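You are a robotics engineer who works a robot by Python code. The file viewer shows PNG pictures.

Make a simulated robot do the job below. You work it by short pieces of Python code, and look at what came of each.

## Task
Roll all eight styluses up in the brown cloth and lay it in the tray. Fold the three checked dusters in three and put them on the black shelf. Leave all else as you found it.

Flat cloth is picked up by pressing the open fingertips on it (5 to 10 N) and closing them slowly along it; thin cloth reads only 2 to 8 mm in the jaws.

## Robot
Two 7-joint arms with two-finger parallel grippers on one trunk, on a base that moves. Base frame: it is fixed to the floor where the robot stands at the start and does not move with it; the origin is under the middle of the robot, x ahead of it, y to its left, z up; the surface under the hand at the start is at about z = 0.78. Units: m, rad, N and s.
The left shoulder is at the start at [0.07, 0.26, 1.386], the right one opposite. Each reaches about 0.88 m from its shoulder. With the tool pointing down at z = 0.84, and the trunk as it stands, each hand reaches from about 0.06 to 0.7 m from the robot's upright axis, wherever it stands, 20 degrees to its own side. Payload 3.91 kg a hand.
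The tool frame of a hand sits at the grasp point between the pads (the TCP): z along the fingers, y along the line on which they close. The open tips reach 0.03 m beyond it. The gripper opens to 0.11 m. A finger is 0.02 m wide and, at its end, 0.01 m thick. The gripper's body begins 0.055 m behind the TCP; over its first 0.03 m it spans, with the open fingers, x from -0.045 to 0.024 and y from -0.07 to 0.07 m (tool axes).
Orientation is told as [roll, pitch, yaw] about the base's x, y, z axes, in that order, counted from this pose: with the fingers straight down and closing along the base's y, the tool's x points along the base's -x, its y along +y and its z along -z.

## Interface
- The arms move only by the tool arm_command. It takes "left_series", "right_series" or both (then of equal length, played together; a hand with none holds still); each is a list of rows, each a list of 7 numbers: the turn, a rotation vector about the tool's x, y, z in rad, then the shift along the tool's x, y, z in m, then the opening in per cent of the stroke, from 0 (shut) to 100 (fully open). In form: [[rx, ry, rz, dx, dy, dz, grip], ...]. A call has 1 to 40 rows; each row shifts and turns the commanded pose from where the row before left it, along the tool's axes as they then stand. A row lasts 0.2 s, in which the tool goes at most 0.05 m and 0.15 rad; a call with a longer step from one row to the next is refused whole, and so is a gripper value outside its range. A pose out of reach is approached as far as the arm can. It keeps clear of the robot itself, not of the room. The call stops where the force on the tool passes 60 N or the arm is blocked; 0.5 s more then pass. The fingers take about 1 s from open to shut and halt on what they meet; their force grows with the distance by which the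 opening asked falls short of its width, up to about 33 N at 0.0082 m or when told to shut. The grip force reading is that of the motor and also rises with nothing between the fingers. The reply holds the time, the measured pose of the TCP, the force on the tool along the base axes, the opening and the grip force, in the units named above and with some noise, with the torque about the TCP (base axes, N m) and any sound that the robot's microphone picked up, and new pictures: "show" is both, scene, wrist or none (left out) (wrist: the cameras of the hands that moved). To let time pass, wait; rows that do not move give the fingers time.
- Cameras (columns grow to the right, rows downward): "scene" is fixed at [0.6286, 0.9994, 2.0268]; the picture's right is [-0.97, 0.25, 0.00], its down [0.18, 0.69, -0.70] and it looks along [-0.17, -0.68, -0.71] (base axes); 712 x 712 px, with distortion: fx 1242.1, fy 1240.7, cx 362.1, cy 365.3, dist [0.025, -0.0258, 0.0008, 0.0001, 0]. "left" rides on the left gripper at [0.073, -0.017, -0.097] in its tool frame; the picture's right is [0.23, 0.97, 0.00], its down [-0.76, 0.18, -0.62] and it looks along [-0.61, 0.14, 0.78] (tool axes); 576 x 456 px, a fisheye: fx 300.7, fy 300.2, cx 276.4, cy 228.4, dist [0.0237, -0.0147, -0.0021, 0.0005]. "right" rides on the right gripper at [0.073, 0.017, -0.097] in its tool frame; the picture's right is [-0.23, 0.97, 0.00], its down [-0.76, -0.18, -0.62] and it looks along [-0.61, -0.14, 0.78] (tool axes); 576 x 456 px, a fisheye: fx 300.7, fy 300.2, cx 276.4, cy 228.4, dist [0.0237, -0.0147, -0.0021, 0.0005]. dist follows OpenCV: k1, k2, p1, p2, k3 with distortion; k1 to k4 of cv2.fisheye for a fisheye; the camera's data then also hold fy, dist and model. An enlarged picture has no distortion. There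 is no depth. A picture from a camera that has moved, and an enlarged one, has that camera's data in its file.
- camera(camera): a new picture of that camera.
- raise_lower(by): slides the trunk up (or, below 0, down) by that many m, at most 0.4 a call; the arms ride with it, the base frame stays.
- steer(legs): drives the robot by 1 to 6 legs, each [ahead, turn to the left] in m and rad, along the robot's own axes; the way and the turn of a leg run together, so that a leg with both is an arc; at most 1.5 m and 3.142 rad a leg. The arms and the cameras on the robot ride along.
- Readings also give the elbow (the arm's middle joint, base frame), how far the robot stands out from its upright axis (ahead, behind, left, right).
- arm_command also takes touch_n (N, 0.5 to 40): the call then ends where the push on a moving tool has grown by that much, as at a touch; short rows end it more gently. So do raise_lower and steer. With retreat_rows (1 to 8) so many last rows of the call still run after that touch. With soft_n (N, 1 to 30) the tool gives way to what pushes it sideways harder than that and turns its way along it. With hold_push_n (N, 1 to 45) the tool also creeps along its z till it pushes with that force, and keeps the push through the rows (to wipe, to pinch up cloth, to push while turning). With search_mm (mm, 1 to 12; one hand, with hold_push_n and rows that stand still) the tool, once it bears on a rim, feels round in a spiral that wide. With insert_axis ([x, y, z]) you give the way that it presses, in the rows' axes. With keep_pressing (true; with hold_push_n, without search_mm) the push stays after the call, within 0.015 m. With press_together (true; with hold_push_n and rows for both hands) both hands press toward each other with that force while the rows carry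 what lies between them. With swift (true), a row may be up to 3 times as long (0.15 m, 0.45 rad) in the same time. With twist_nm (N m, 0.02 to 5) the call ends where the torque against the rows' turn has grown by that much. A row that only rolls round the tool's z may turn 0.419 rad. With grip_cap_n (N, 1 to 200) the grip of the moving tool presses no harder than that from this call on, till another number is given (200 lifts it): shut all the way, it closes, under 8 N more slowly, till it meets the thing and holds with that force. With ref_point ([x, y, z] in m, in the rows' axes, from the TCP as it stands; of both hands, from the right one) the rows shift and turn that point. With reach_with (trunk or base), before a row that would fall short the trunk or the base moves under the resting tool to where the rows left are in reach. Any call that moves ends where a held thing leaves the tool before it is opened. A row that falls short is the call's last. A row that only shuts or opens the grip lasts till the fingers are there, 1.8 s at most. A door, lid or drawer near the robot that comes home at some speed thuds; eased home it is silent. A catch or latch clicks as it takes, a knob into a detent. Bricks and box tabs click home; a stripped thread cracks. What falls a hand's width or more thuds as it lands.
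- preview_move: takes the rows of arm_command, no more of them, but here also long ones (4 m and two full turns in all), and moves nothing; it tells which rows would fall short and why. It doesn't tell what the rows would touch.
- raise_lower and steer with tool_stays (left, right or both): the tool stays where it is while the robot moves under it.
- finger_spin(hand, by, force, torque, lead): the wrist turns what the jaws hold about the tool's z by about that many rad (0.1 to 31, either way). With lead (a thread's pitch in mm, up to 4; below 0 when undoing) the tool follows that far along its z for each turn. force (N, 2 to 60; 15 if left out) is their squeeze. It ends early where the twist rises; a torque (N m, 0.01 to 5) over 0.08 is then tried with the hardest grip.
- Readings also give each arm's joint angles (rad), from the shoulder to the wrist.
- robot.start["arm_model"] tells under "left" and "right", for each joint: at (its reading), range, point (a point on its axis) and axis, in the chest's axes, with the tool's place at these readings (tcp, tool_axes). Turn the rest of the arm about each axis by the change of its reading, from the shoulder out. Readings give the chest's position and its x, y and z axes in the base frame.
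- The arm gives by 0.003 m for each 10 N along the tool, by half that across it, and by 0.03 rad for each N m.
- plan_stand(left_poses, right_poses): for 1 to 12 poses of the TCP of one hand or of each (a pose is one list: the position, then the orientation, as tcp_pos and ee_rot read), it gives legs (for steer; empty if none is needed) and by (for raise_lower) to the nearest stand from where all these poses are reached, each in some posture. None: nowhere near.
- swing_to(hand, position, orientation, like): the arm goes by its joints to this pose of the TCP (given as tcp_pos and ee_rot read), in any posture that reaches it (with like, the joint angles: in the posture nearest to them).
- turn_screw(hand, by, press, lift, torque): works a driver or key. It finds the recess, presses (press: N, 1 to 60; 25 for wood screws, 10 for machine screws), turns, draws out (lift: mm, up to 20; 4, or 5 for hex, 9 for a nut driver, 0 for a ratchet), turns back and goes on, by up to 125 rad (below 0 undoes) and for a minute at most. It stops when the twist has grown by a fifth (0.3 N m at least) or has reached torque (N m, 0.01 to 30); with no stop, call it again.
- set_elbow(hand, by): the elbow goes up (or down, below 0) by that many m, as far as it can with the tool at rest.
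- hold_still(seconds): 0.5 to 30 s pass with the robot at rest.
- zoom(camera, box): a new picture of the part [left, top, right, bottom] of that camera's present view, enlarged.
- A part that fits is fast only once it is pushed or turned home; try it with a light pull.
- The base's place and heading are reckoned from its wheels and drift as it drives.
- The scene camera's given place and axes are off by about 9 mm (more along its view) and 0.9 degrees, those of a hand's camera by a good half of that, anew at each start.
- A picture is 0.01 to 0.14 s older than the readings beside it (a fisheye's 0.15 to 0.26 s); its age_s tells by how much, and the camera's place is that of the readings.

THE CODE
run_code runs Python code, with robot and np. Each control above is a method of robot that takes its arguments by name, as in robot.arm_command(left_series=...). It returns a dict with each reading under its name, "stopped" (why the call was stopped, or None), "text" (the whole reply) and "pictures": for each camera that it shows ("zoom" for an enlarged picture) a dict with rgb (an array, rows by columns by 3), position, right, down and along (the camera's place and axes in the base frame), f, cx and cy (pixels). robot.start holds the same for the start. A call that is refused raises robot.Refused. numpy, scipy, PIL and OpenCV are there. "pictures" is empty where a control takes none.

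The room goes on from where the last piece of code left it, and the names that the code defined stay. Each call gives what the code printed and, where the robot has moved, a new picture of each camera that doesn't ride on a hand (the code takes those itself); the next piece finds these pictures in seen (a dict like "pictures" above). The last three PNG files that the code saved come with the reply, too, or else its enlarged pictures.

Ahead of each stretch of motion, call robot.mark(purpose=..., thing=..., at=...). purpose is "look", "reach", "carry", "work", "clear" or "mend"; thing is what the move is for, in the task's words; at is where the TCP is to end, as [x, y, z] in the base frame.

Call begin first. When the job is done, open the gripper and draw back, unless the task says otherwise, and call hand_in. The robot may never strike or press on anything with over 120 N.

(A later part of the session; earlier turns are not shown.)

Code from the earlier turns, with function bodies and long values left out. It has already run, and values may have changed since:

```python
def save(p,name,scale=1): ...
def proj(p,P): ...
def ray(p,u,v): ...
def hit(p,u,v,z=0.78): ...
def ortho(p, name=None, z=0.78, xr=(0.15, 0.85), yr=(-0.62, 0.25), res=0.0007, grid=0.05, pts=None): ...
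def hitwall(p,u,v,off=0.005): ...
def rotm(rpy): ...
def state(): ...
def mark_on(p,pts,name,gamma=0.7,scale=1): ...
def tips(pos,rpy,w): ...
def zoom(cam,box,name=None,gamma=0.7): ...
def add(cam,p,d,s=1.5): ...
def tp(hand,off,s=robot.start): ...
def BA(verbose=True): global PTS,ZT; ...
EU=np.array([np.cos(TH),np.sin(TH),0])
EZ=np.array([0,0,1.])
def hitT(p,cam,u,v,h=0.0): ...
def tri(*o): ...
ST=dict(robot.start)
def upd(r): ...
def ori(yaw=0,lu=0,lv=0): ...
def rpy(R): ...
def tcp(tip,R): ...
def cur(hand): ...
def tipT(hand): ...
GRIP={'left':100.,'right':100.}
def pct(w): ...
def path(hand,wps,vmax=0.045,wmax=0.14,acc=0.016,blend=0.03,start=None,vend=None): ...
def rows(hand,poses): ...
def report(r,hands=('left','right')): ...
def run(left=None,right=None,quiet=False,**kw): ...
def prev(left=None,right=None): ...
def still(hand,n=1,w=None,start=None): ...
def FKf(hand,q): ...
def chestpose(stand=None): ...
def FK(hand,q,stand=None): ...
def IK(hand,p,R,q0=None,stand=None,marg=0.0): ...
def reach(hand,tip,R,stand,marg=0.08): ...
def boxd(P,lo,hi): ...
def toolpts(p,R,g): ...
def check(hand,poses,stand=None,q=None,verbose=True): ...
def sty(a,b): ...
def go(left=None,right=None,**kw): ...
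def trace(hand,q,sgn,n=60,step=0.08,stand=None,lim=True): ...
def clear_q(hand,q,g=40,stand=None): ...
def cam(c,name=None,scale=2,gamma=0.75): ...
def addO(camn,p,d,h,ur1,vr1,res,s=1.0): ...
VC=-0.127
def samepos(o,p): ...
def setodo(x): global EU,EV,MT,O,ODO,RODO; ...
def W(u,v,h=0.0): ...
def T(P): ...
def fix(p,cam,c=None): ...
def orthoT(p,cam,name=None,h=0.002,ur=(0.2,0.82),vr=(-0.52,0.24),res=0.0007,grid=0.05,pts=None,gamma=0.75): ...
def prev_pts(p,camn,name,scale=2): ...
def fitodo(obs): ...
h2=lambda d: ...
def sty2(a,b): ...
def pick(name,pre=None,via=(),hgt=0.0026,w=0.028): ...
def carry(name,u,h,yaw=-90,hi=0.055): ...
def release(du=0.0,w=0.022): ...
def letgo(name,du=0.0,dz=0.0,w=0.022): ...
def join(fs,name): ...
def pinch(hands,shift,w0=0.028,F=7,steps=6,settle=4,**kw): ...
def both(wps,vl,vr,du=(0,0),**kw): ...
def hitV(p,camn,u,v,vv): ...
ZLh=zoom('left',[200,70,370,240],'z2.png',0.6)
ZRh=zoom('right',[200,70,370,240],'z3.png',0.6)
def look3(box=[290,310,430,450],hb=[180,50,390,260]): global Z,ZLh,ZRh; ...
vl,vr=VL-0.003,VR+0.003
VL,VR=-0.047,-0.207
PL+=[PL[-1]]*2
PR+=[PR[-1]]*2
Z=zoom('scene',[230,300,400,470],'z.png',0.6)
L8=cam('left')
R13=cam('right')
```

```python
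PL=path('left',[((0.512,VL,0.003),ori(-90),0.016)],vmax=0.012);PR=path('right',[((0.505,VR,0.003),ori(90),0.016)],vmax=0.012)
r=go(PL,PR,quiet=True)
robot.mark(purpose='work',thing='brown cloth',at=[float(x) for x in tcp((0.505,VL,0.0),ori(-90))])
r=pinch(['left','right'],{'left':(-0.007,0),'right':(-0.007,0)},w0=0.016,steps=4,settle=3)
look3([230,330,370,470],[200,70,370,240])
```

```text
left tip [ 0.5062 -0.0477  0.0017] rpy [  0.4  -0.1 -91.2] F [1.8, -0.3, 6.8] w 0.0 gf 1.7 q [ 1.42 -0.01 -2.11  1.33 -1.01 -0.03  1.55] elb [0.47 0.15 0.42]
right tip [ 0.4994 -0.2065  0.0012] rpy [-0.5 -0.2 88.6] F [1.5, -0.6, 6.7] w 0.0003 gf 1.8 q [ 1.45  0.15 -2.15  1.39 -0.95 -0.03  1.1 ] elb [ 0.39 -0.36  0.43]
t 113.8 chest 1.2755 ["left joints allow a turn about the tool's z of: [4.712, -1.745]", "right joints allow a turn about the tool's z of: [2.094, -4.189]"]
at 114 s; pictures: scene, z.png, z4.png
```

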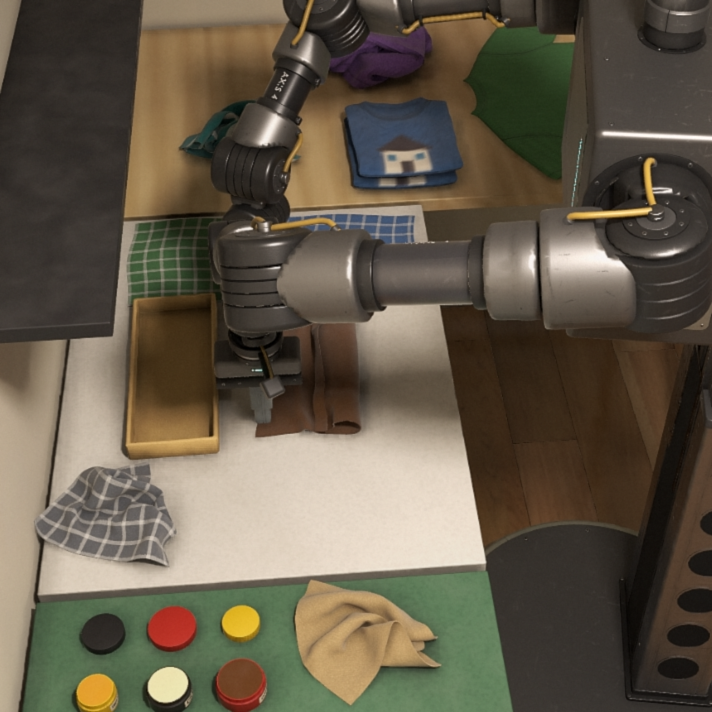

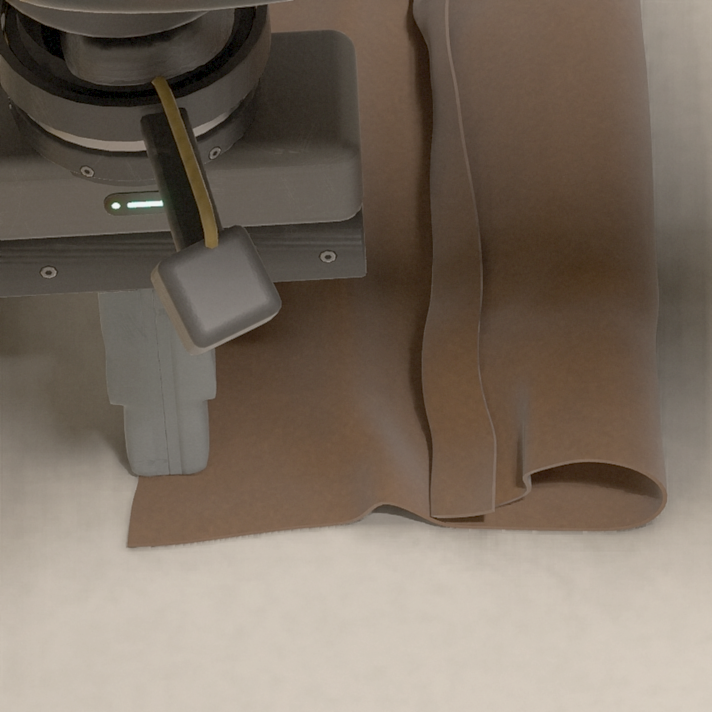

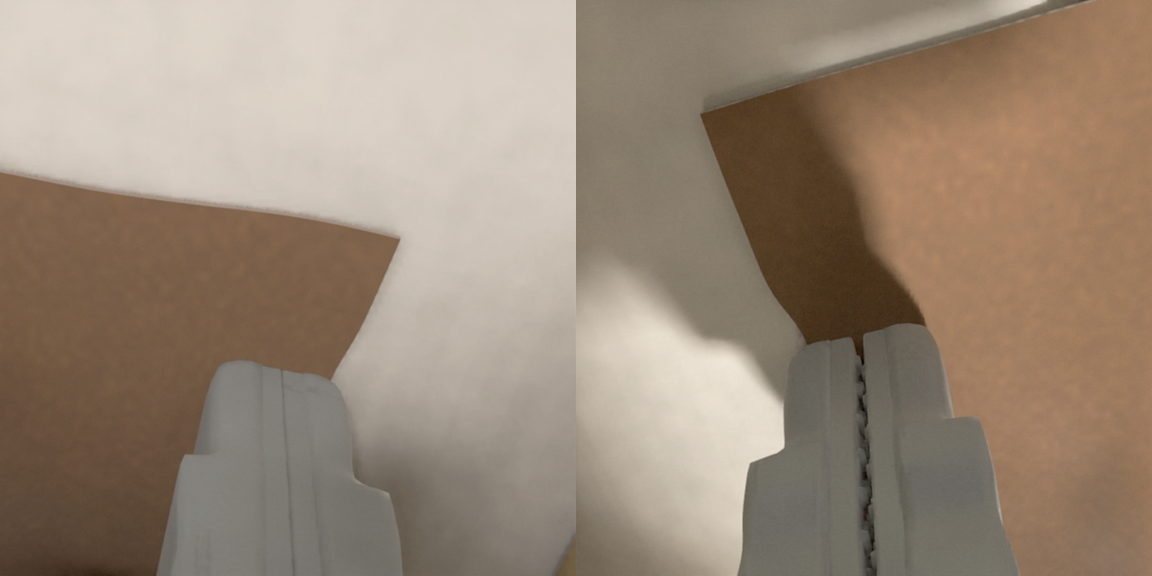

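```python
PL=path('left',[((0.505,VL,0.008),ori(-90),0.0),((0.498,VL,0.013),ori(-90),0.028)],vmax=0.008,blend=0.002);PR=path('right',[((0.499,VR,0.008),ori(90),0.0),((0.492,VR,0.013),ori(90),0.028)],vmax=0.008,blend=0.002)
PL+=[PL[-1]]*2;PR+=[PR[-1]]*2
robot.mark(purpose='mend',thing='brown cloth',at=[float(x) for x in tcp((0.498,VL,0.0016),ori(-90))])
r=go(PL,PR)
L8=cam('left');R13=cam('right')
orthoT(L8,'left','ol.png',h=0.0015,ur=(0.44,0.55),vr=(-0.10,0.01),res=0.00025,grid=0.01,gamma=0.6);orthoT(R13,'right','or.png',h=0.0015,ur=(0.44,0.55),vr=(-0.265,-0.155),res=0.00025,grid=0.01,gamma=0.6);join(['ol.png','or.png'],'o.png')
```

```text
left tip [ 0.4968 -0.0462  0.0096] rpy [ -0.4   0.  -91.3] F [0.0, -0.1, -0.2] w 0.0281 gf 0.1 q [ 1.43  0.   -2.1   1.38 -1.03 -0.04  1.58] elb [0.48 0.15 0.43]
right tip [ 0.4906 -0.2069  0.0098] rpy [ 0.6  0.1 89.1] F [0.0, -0.3, 0.0] w 0.0281 gf 0.1 q [ 1.46  0.16 -2.14  1.44 -0.98 -0.02  1.12] elb [ 0.39 -0.37  0.44]
t 115.2 chest 1.2755 ["left joints allow a turn about the tool's z of: [4.712, -1.571]", "right joints allow a turn about the tool's z of: [2.094, -4.363]"]
at 115 s; pictures: scene, o.png
```

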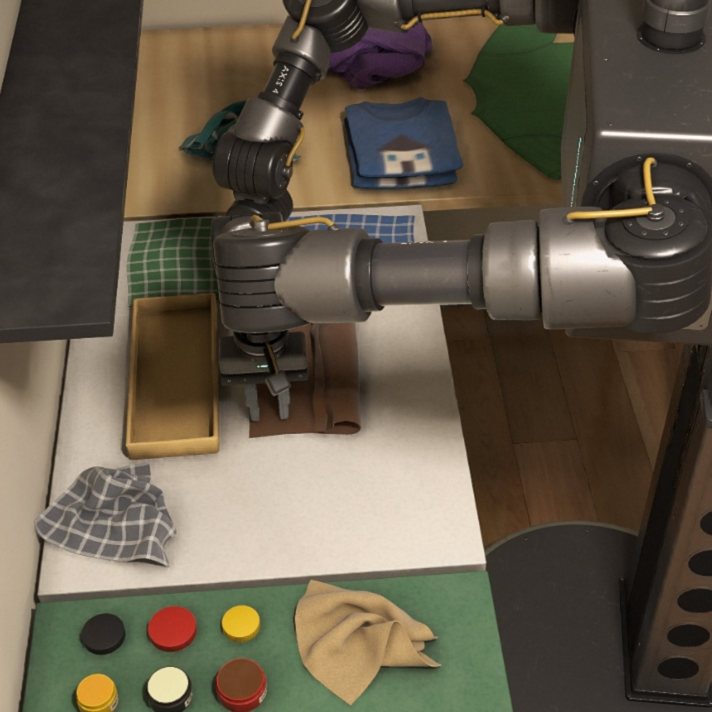

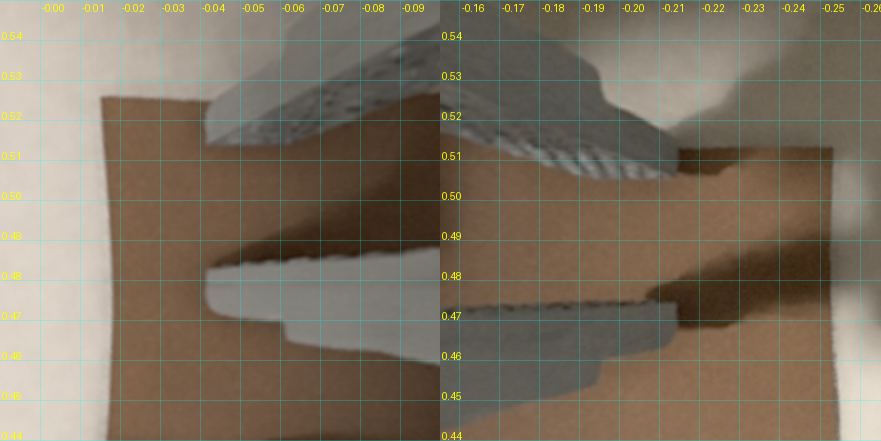

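```python
def cur(hand):
    p=np.array(ST[hand+'_tcp_pos']);F=np.array(ST[hand+'_contact_force'])
    if np.linalg.norm(F)>2: p=p-0.00042*F
    return p,rotm(ST[hand+'_ee_rot'])
PL=path('left',[((0.506,VL,0.003),ori(-90),0.028)],vmax=0.012);PR=path('right',[((0.498,VR,0.003),ori(90),0.028)],vmax=0.012)
r=go(PL,PR)
robot.mark(purpose='work',thing='brown cloth',at=[float(x) for x in tcp((0.496,VL,0.0),ori(-90))])
r=pinch(['left','right'],{'left':(-0.010,0),'right':(-0.010,0)},w0=0.028,steps=6,settle=3)
look3([230,330,370,470],[200,70,370,240])
```

```text
left tip [ 0.5063 -0.0474  0.0032] rpy [  0.1  -0.1 -91.3] F [-0.1, -0.1, -0.2] w 0.0281 gf 0.0 q [ 1.42 -0.01 -2.11  1.33 -1.02 -0.03  1.54] elb [0.48 0.15 0.42]
right tip [ 0.4986 -0.2078  0.0032] rpy [-0.3  0.2 88.5] F [0.0, 0.0, 0.2] w 0.0281 gf 0.0 q [ 1.45  0.15 -2.15  1.4  -0.96 -0.03  1.11] elb [ 0.39 -0.36  0.43]
t 116.1 chest 1.2755 ["left joints allow a turn about the tool's z of: [4.712, -1.745]", "right joints allow a turn about the tool's z of: [2.094, -4.363]"]
left tip [ 0.4959 -0.0475 -0.0015] rpy [  0.1  -0.1 -91.3] F [1.7, -0.5, 7.3] w 0.0021 gf 32.4 q [ 1.41 -0.01 -2.1   1.36 -1.02 -0.05  1.57] elb [0.48 0.15 0.42]
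right tip [ 0.4888 -0.207  -0.0016] rpy [-0.6  0.  88.5] F [1.7, -0.5, 6.7] w 0.0026 gf 3.6 q [ 1.44  0.17 -2.14  1.44 -0.96 -0.06  1.12] elb [ 0.39 -0.37  0.43]
t 118.7 chest 1.2755 ["left joints allow a turn about the tool's z of: [4.712, -1.571]", "right joints allow a turn about the tool's z of: [2.094, -4.363]"]
at 119 s; pictures: scene, z.png, z4.png
```

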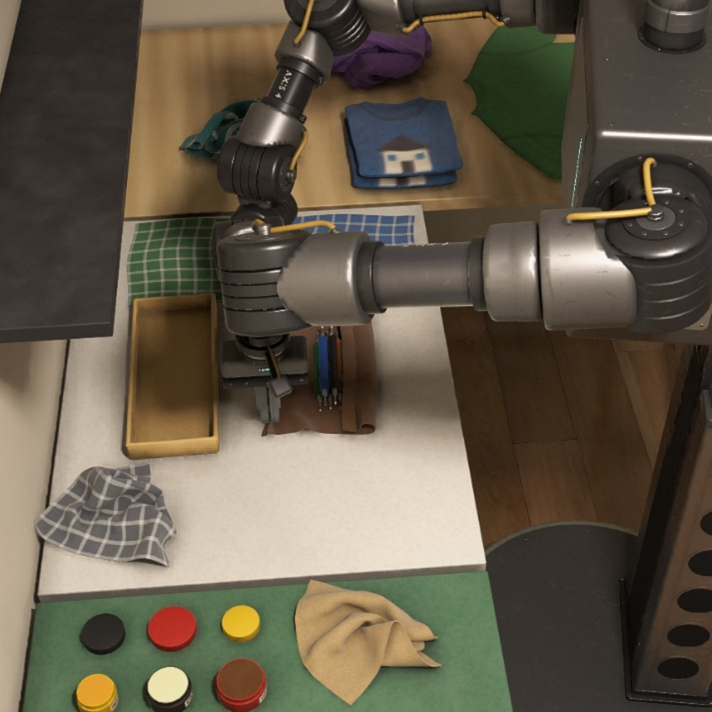

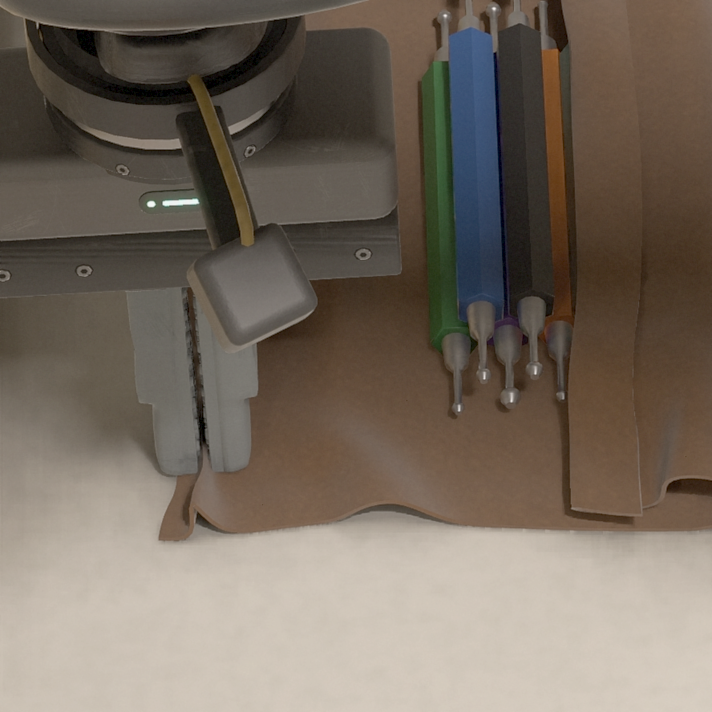

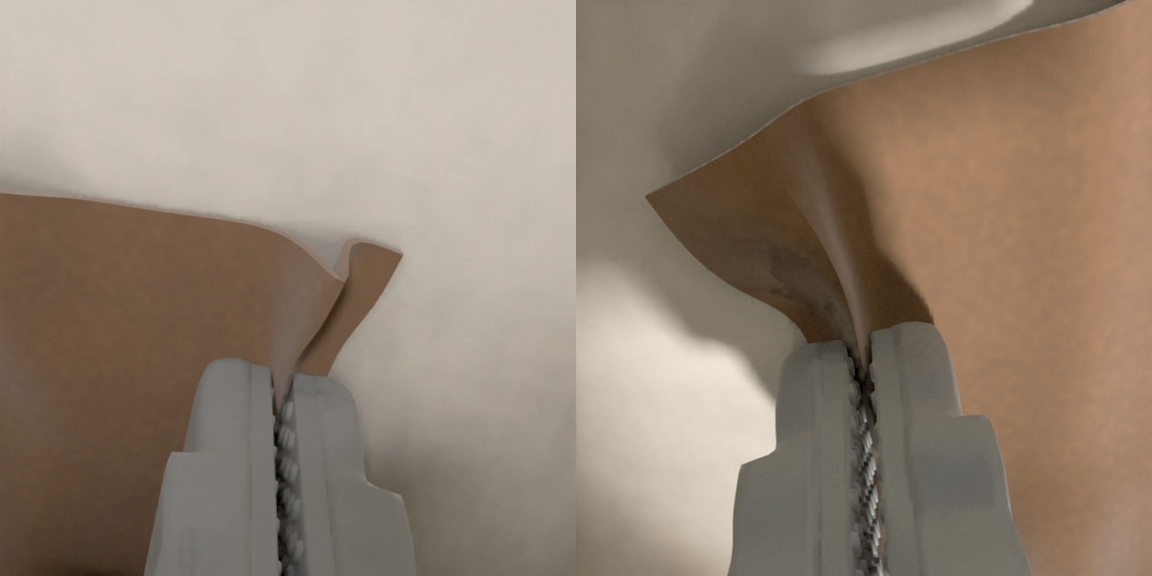

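```python
PL,PR=both([(0.485,0.028,0,0.0),(0.458,0.056,0,0.0),(0.438,0.070,0,0.0),(0.432,0.084,0,0.0)],VL,VR,du=(0.002,-0.002),vmax=0.018,acc=0.008,blend=0.012)
PL+=[PL[-1]];PR+=[PR[-1]]
check('left',PL);check('right',PR)
robot.mark(purpose='work',thing='brown cloth',at=[float(x) for x in PL[-1][0]])
r=go(PL,PR);look3([280,320,410,450],[150,30,410,290])
```

```text
left 10 {'shelf': 0.0758, 'wall': 0.2257, 'table': 0.0028, 'ik': 0.0002} q end [ 1.55  0.03 -1.98  1.75 -1.17 -0.09  1.88]
right 10 {'shelf': 0.1066, 'wall': 0.2345, 'table': 0.0027, 'ik': 0.0001} q end [ 1.6   0.27 -2.07  1.85 -1.09 -0.1   1.37]
left tip [ 0.4338 -0.0468  0.0843] rpy [ -0.1  -0.1 -91.3] F [0.0, -0.5, -0.5] w 0.0021 gf 33.2 q [ 1.55  0.03 -1.98  1.75 -1.17 -0.09  1.88] elb [0.48 0.16 0.47]
right tip [ 0.4298 -0.2075  0.0844] rpy [ 0.4 -0.1 89. ] F [0.2, 0.3, -0.4] w 0.0026 gf 3.6 q [ 1.6   0.27 -2.07  1.85 -1.09 -0.09  1.37] elb [ 0.38 -0.41  0.49]
t 120.8 chest 1.2756 ["left joints allow a turn about the tool's z of: [5.061, -1.222]", "right joints allow a turn about the tool's z of: [1.571, -4.538]"]
at 121 s; pictures: scene, z.png, z4.png
```

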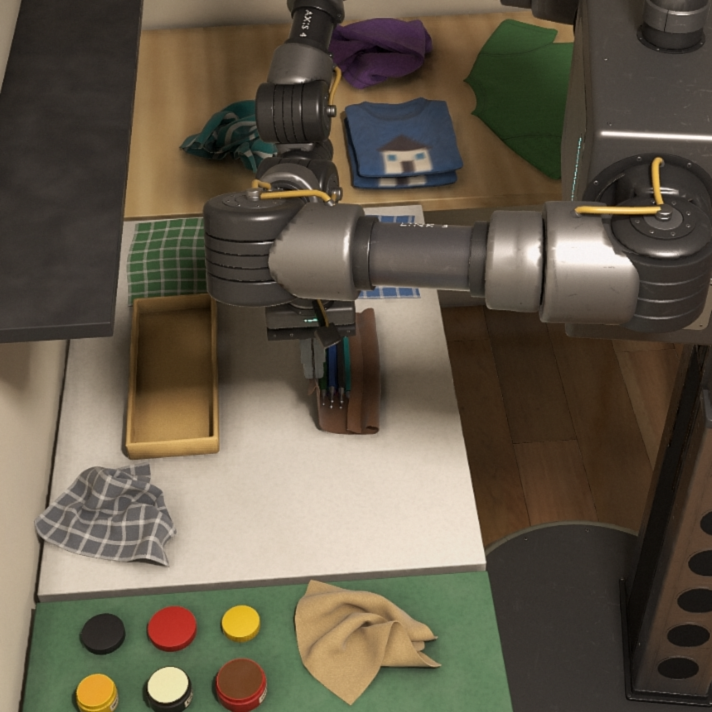

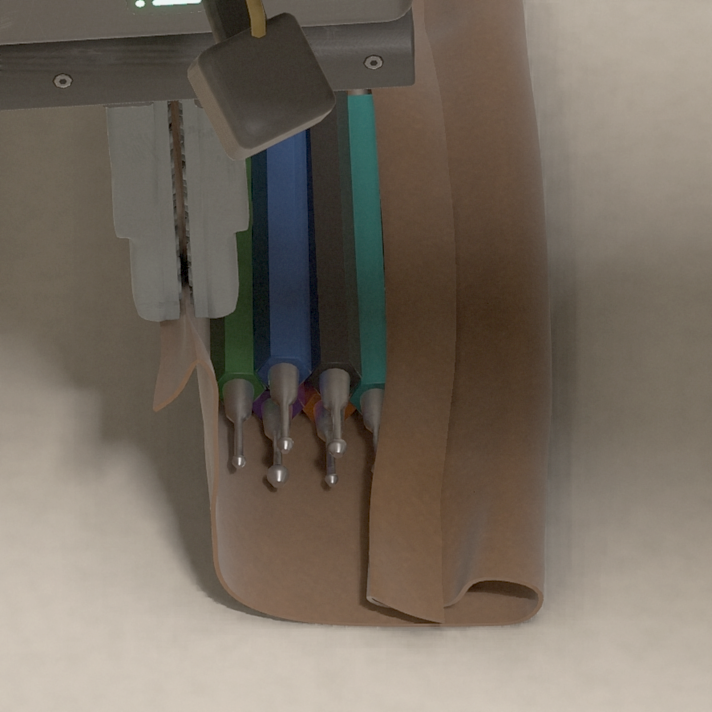

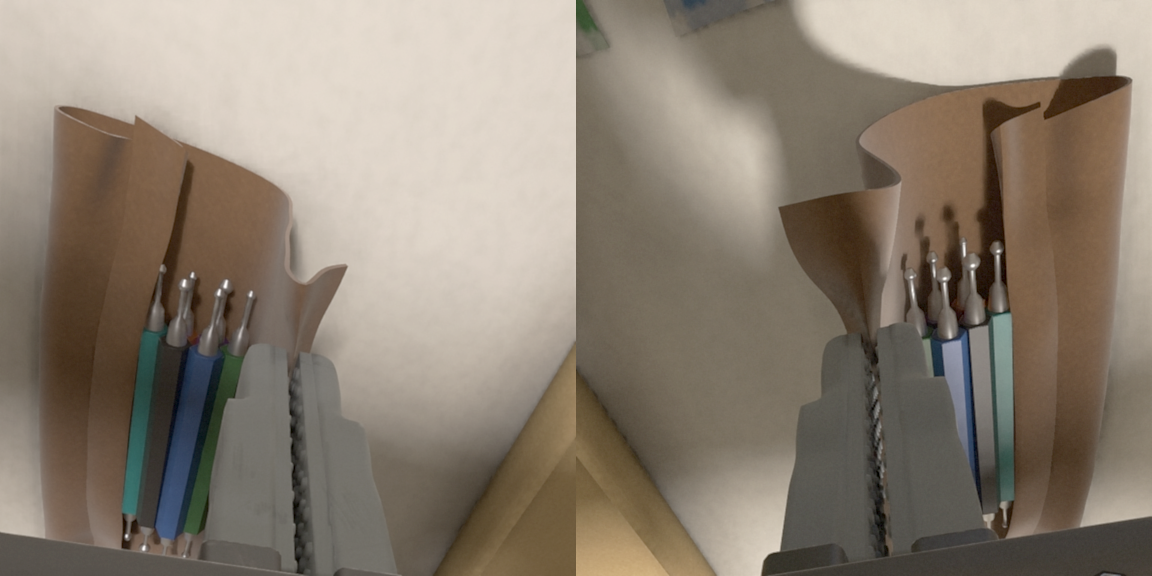

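```python
for nm,s,l in (('green',(238,461),(251,294)),('blue',(287,444),(219,290)),('purple',(277,476),(228,285)),('black',(338,447),(186,284)),('orange',(332,480),(194,276)),('teal',(377,463),(162,269)),('crest',(368,598),(186,146)),('hemedge',(441,622),(135,117)),('fold',(541,595),(56,108))):
    print(nm,tri((Z,'scene',*s),(ZLh,'left',*l)))
print(hitT(Z,'scene',385,250,0.018),hitT(Z,'scene',548,250,0.008))
```

```text
green (array([ 0.4227, -0.0525,  0.0172]), np.float64(0.0005623103191697705))
blue (array([ 0.4106, -0.0511,  0.0236]), np.float64(0.0007334874822441012))
purple (array([ 0.4133, -0.0543,  0.0087]), np.float64(0.0007466126688624568))
black (array([ 0.398 , -0.0538,  0.0182]), np.float64(0.0008362119329811325))
orange (array([ 0.3996, -0.0555,  0.0046]), np.float64(0.0007253824582096407))
teal (array([ 0.3883, -0.0521,  0.0132]), np.float64(0.0006330537010578856))
crest (array([ 0.3928, -0.0099,  0.0108]), np.float64(5.78727135214262e-05))
hemedge (array([ 0.375 , -0.0062,  0.0045]), np.float64(0.00043528642098649876))
fold (array([ 0.3505, -0.0087,  0.0091]), np.float64(7.430140782468706e-05))
[ 0.3807 -0.1218  0.018 ] [ 0.3384 -0.128   0.008 ]
at 121 s; pictures: none, as the robot has not moved
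```

```python
print([hitT(ZRh,'right',u-576,v,0.009) for u,v in ((992,132),(1040,104),(1131,80),(1002,220))])
PL,PR=both([(0.440,0.068,0,0.0),(0.462,0.052,0,0.0),(0.487,0.024,0,0.0),(0.495,0.006,0,0.0)],VL,VR,du=(0.003,-0.003),vmax=0.02,acc=0.010,blend=0.012)
for P in(PL,PR):
    p,R,g=P[-1];P+=[(p+EU*0.006,R,pct(0.020))]
PL+=path('left',[((0.503,VL,0.045),ori(-90),0.02),((0.392,-0.033,0.048),ori(-90,4),0.02),((0.390,-0.033,0.022),ori(-90,4),0.02)],start=PL[-1],vmax=0.03,blend=0.015)
PR+=path('right',[((0.497,VR,0.045),ori(90),0.02),((0.372,-0.222,0.048),ori(90,4),0.02),((0.370,-0.222,0.024),ori(90,4),0.02)],start=PR[-1],vmax=0.03,blend=0.015)
PL+=[PL[-1]]*2;PR+=[PR[-1]]*2
check('left',PL);check('right',PR)
robot.mark(purpose='mend',thing='brown cloth',at=[float(x) for x in PL[-1][0]])
r=go(PL,PR)
look3([280,320,410,450],[150,30,410,290])
orthoT(ZLh,'left','ol.png',h=0.008,ur=(0.31,0.45),vr=(-0.08,0.01),res=0.0002,grid=0.01,gamma=0.6);orthoT(ZRh,'right','or.png',h=0.008,ur=(0.31,0.45),vr=(-0.265,-0.175),res=0.0002,grid=0.01,gamma=0.6);join(['ol.png','or.png'],'o.png')
```

```text
[array([ 0.3798, -0.2403,  0.009 ]), array([ 0.3644, -0.2445,  0.009 ]), array([ 0.3367, -0.2443,  0.009 ]), array([ 0.3783, -0.2118,  0.009 ])]
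left 19 {'shelf': 0.0739, 'wall': 0.2176, 'table': 0.006, 'ik': 0.0002} q end [ 1.41  0.04 -2.04  1.75 -1.11 -0.17  1.86]
right 20 {'shelf': 0.0919, 'wall': 0.2246, 'table': 0.006, 'ik': 0.0001} q end [ 1.47  0.31 -2.13  1.9  -1.05 -0.21  1.37]
left tip [ 0.3901 -0.0325  0.0222] rpy [ -3.9   0.4 -91.3] F [-0.2, -0.1, -0.1] w 0.02 gf 0.1 q [ 1.41  0.03 -2.04  1.74 -1.12 -0.17  1.87] elb [0.48 0.16 0.42]
right tip [ 0.3695 -0.2216  0.0239] rpy [ 4.  -0.1 88.5] F [0.1, -0.2, 0.0] w 0.0195 gf 0.1 q [ 1.46  0.31 -2.12  1.9  -1.06 -0.21  1.38] elb [ 0.37 -0.42  0.44]
t 125.0 chest 1.275 ["left joints allow a turn about the tool's z of: [5.061, -1.222]", "right joints allow a turn about the tool's z of: [1.571, -4.363]"]
at 125 s; pictures: scene, z.png, z4.png, o.png
```

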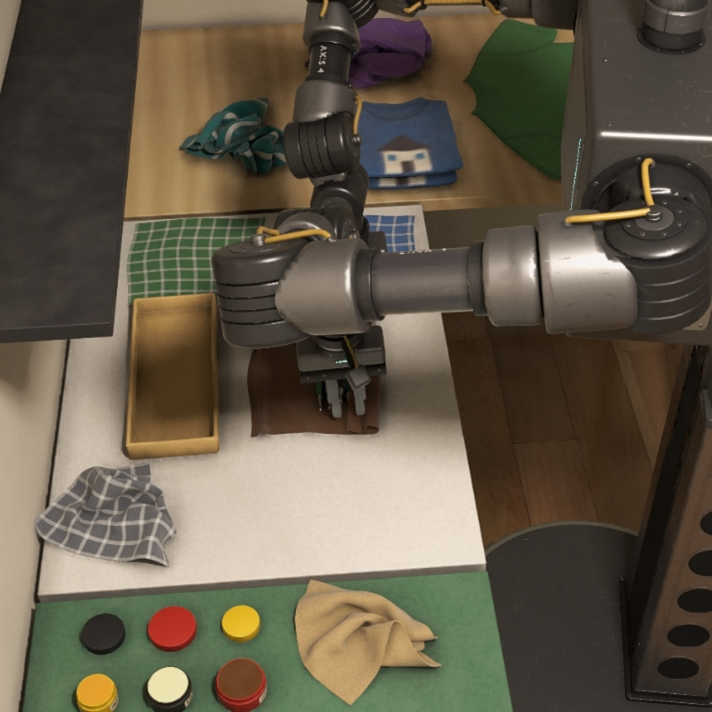

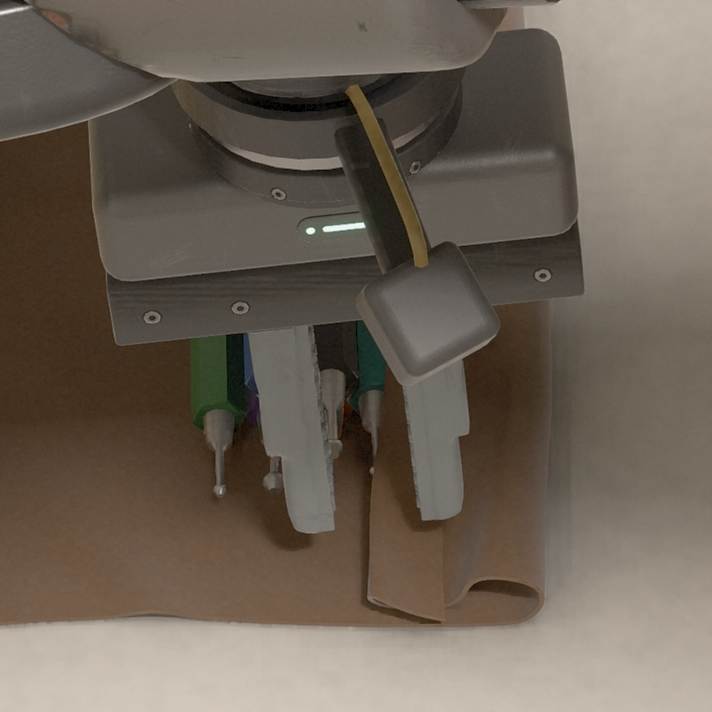

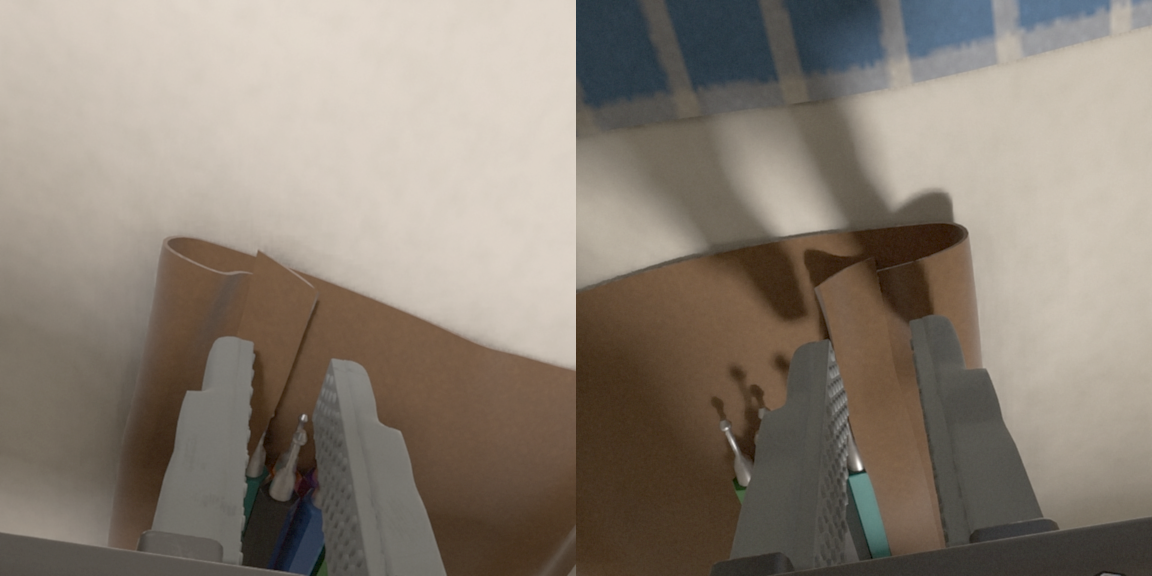

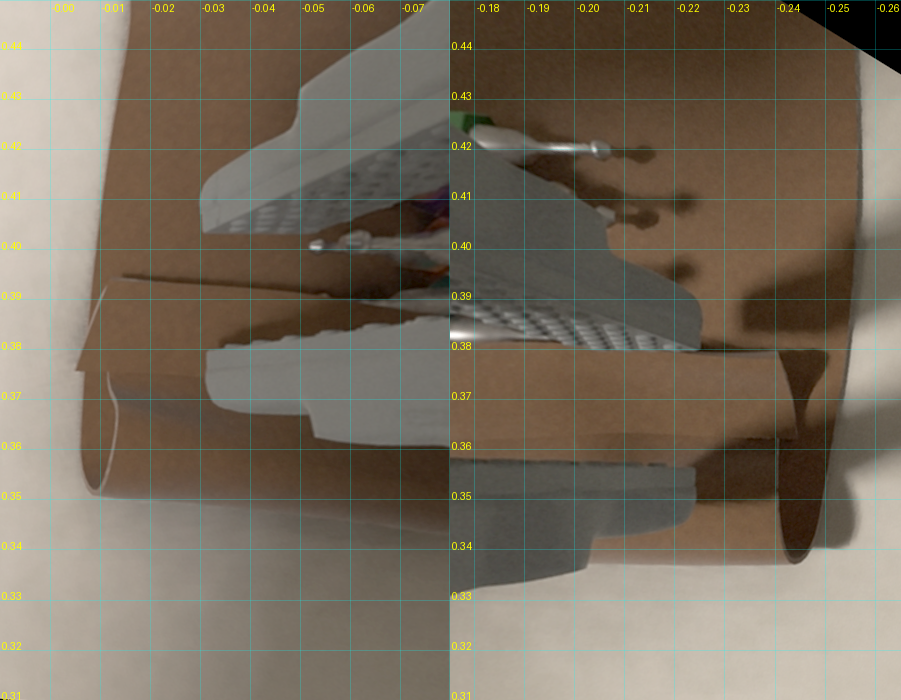

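```python
VL,VR=-0.033,-0.222
def crestgrab(ul,ur_,vl,vr,sh=-0.006,w0=0.020,h=0.0035,lean=4):
    PL=path('left',[((ul,vl,0.016),ori(-90,lean),w0),((ul,vl,h),ori(-90,lean),w0)],vmax=0.010,blend=0.004);PR=path('right',[((ur_,vr,0.018),ori(90,lean),w0),((ur_,vr,h),ori(90,lean),w0)],vmax=0.010,blend=0.004)
    n_=max(len(PL),len(PR));PL+=[PL[-1]]*(n_-len(PL)+1);PR+=[PR[-1]]*(n_-len(PR)+1)
    for P in(PL,PR):
        p,R,g=P[-1];P+=[(p+EU*sh*k/3,R,pct(w0*(1-k/3))) for k in range(1,4)];P+=[P[-1]]*3
    return go(PL,PR)
r=crestgrab(0.3885,0.378,VL,VR)
look3([280,320,410,450],[150,30,410,290])
```

```text
left tip [ 0.382  -0.0336  0.004 ] rpy [ -4.   -0.1 -91.1] F [0.4, -0.1, 0.7] w 0.0026 gf 8.6 q [ 1.36  0.03 -2.05  1.72 -1.1  -0.21  1.85] elb [0.47 0.16 0.4 ]
right tip [ 0.3721 -0.2217  0.0038] rpy [ 3.9  0.  89. ] F [0.7, -0.3, 3.6] w 0.0023 gf 28.0 q [ 1.43  0.3  -2.15  1.85 -1.02 -0.22  1.33] elb [ 0.37 -0.42  0.43]
t 127.3 chest 1.2751 ["left joints allow a turn about the tool's z of: [5.061, -1.222]", "right joints allow a turn about the tool's z of: [1.745, -4.363]"]
at 127 s; pictures: scene, z.png, z4.png
```

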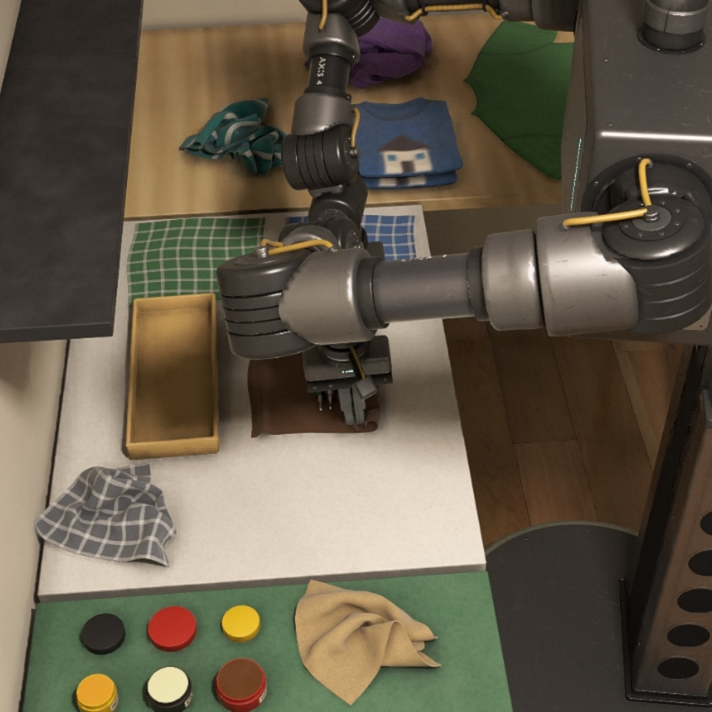

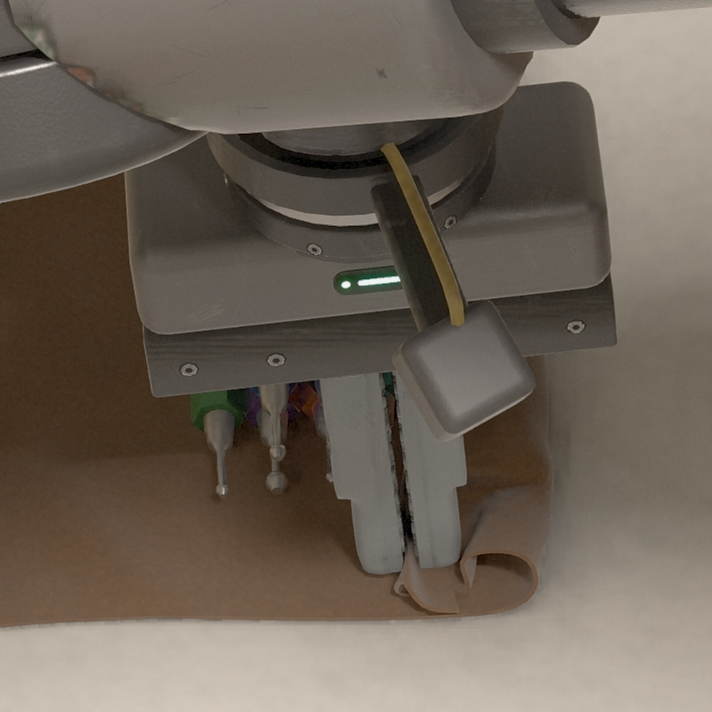

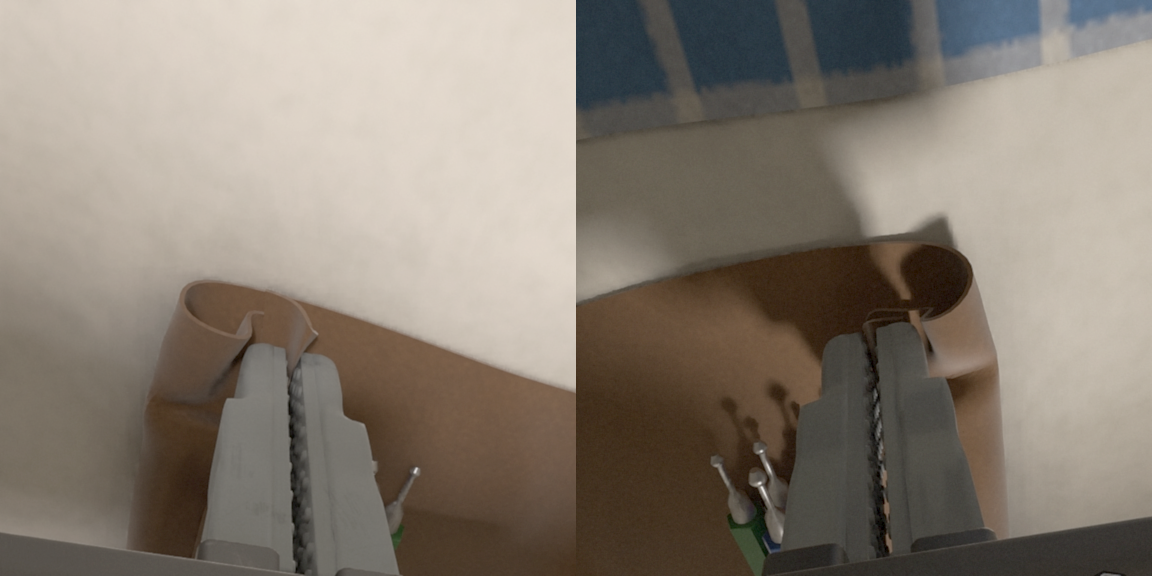

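```python
PL,PR=both([(0.368,0.026,3,0.0),(0.332,0.034,0,0.0),(0.304,0.016,0,0.0),(0.296,0.006,0,0.0)],VL,VR,du=(0.004,-0.004),vmax=0.02,acc=0.010,blend=0.012)
for P in(PL,PR):
    p,R,g=P[-1];P+=[(p-EU*0.007,R,pct(0.022))]
PL+=path('left',[((0.293,VL,0.04),ori(-90),0.03),((0.39,VC,0.055),ori(-90),0.09)],start=PL[-1],vmax=0.03,blend=0.02)
PR+=path('right',[((0.285,VR,0.04),ori(90),0.028),((0.288,-0.30,0.06),ori(90),0.028)],start=PR[-1],vmax=0.03,blend=0.02)
PL+=[PL[-1]]*2
check('left',PL);check('right',PR)
robot.mark(purpose='mend',thing='brown cloth',at=[float(x) for x in tcp((0.30,VL,0.006),ori(-90))])
r=go(PL,PR)
Z=zoom('scene',[230,290,460,460],'z.png',0.6);ZLh=zoom('left',[170,70,390,290],'z2.png',0.6)
L8=cam('left');orthoT(L8,'left','ol.png',h=0.008,ur=(0.25,0.54),vr=(-0.26,0.01),res=0.0004,grid=0.01,gamma=0.6);
```

```text
left 19 {'shelf': 0.0809, 'wall': 0.2379, 'table': 0.006, 'ik': 0.0002} q end [ 1.45 -0.2  -1.97  1.55 -1.2  -0.11  1.93]
right 16 {'shelf': 0.1862, 'wall': 0.3176, 'table': 0.006, 'ik': 0.0001} q end [ 1.53  0.58 -2.21  2.31 -1.07 -0.45  1.45]
left tip [ 0.3912 -0.1273  0.0538] rpy [  0.2   0.3 -91. ] F [-0.1, 0.0, -0.2] w 0.091 gf 0.0 q [ 1.46 -0.21 -1.98  1.54 -1.19 -0.11  1.93] elb [0.45 0.08 0.44]
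right tip [ 0.2882 -0.3004  0.0604] rpy [ 0.2  0.2 88.6] F [0.3, 0.0, -0.2] w 0.0265 gf 0.0 q [ 1.53  0.58 -2.2   2.31 -1.08 -0.45  1.46] elb [ 0.32 -0.51  0.46]
t 131.6 chest 1.2754 ["left joints allow a turn about the tool's z of: [5.061, -1.047]", "right joints allow a turn about the tool's z of: [1.396, -4.363]"]
at 132 s; pictures: scene, z.png, z2.png, ol.png
```

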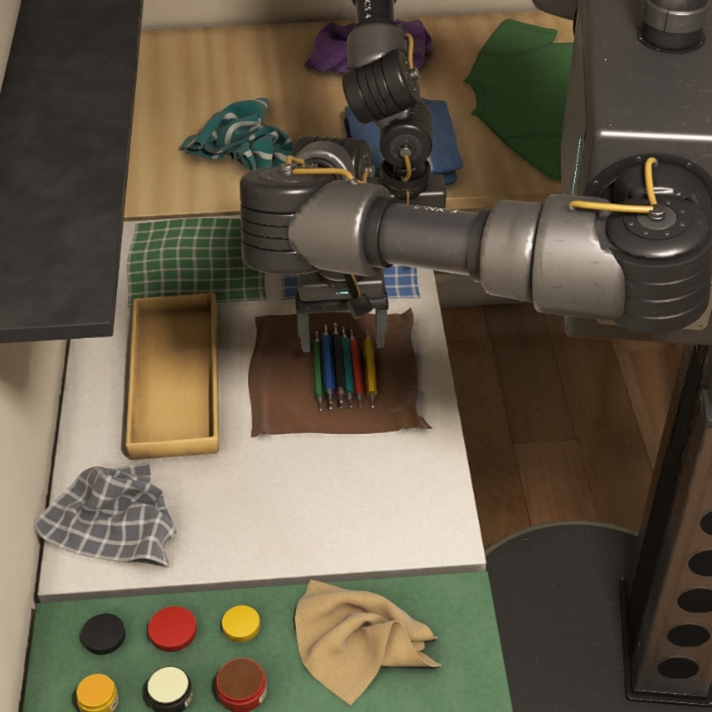

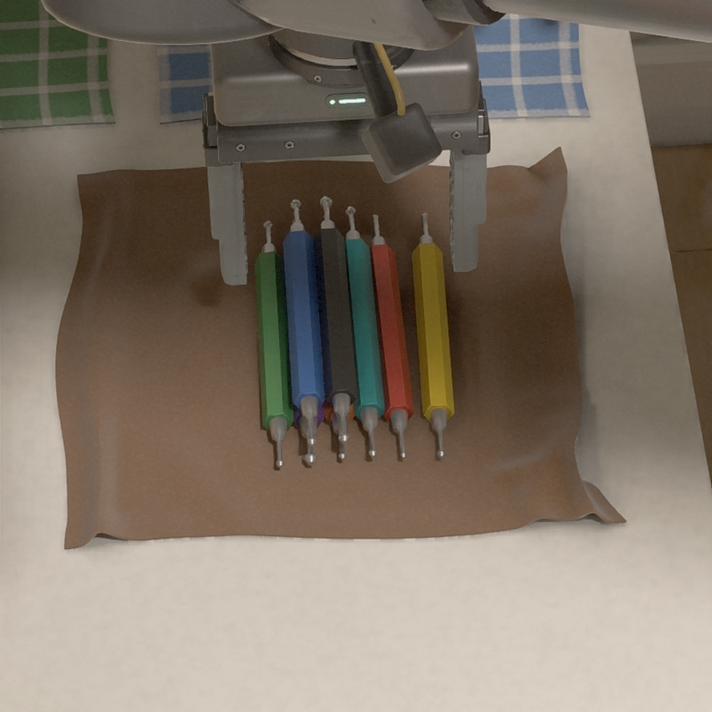

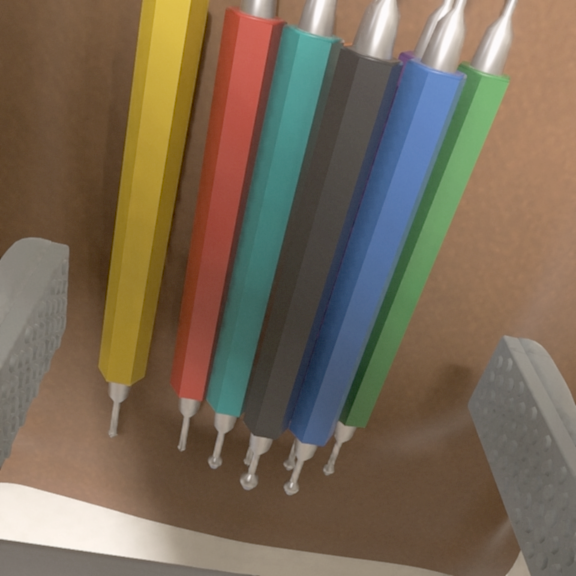

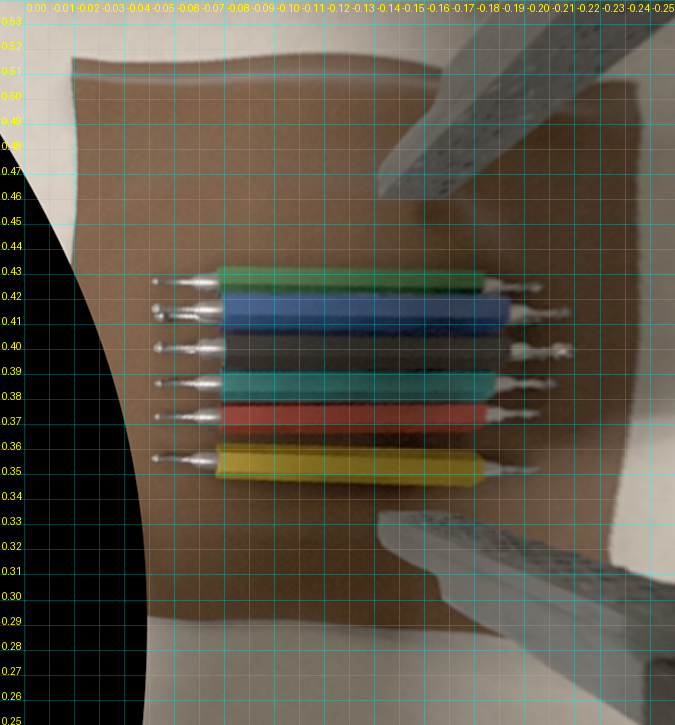

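```python
R_=ori(-90)
P=path('left',[((0.389,VC,0.0042),R_,0.094)],vmax=0.02)
p,R,g=P[-1]
ws=np.linspace(0.094,0.052,9)[1:]
P+=[(p+EU*(0.094-w_)/2*0.9,R,pct(w_)) for w_ in ws];P+=[P[-1]]*3
robot.mark(purpose='mend',thing='styluses',at=[float(x) for x in P[-1][0]])
r=go(P,grip_cap_n=12)
Z=zoom('scene',[280,310,410,440],'z.png',0.6);ZLh=zoom('left',[200,0,420,220],'z2.png',0.6)
```

```text
left tip [ 0.4079 -0.1274  0.0046] rpy [ -0.4  -0.1 -91.6] F [0.0, -0.2, 1.0] w 0.0629 gf 8.4 q [ 1.36 -0.21 -2.04  1.38 -1.11 -0.12  1.78] elb [0.44 0.08 0.41]
t 135.3 chest 1.2754 ["left joints allow a turn about the tool's z of: [5.061, -1.396]"]
at 136 s; pictures: scene, z.png, z2.png
```

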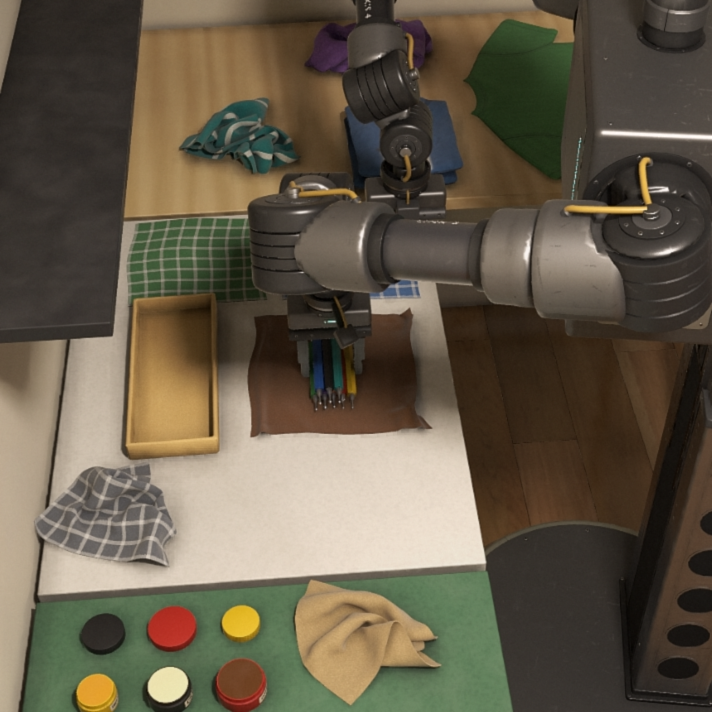

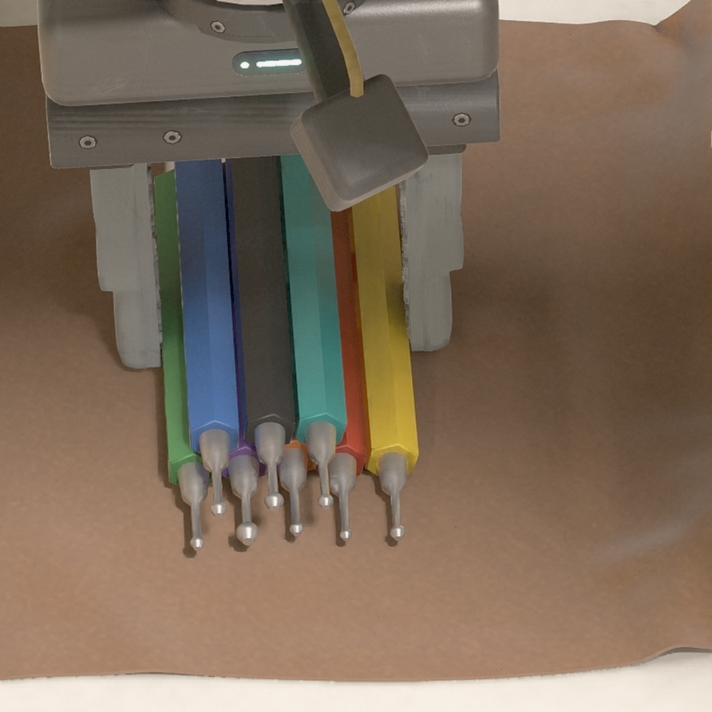

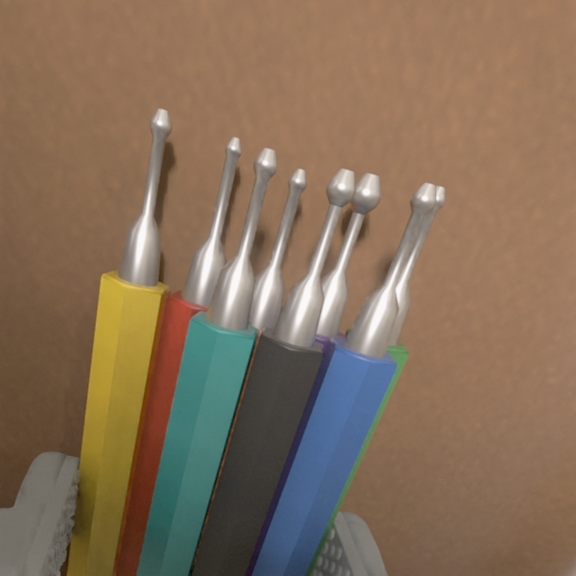

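```python
p,R=cur('left');g=GRIP['left']
P=[(p+EZ*0.001-EU*0.004,R,g),(p+EZ*0.001-EU*0.009,R,g),(p-EU*0.011,R,g)]
p2=P[-1][0]
P+=[(p2,R,pct(0.066)),(p2,R,pct(0.071)),(p2,R,pct(0.08))]
P+=path('left',[((0.394,VC,0.04),R_,0.08),((0.36,VC,0.042),R_,0.024)],start=P[-1],vmax=0.02,blend=0.01);P+=[P[-1]]*2
r=go(P)
Z=zoom('scene',[280,310,410,440],'z.png',0.6);ZLh=zoom('left',[200,0,420,220],'z2.png',0.6)
L8=cam('left');orthoT(L8,'left','ol.png',h=0.008,ur=(0.32,0.46),vr=(-0.22,-0.02),res=0.0003,grid=0.01,gamma=0.6);
```

```text
left tip [ 0.3599 -0.1264  0.0417] rpy [  0.2  -0.1 -91. ] F [0.1, 0.0, -0.2] w 0.059 gf 0.0 q [ 1.42 -0.23 -1.99  1.61 -1.19 -0.16  2.01] elb [0.45 0.07 0.43]
t 141.4 chest 1.2755 ["left joints allow a turn about the tool's z of: [5.236, -1.047]"]
at 142 s; pictures: scene, z.png, z2.png, ol.png
```

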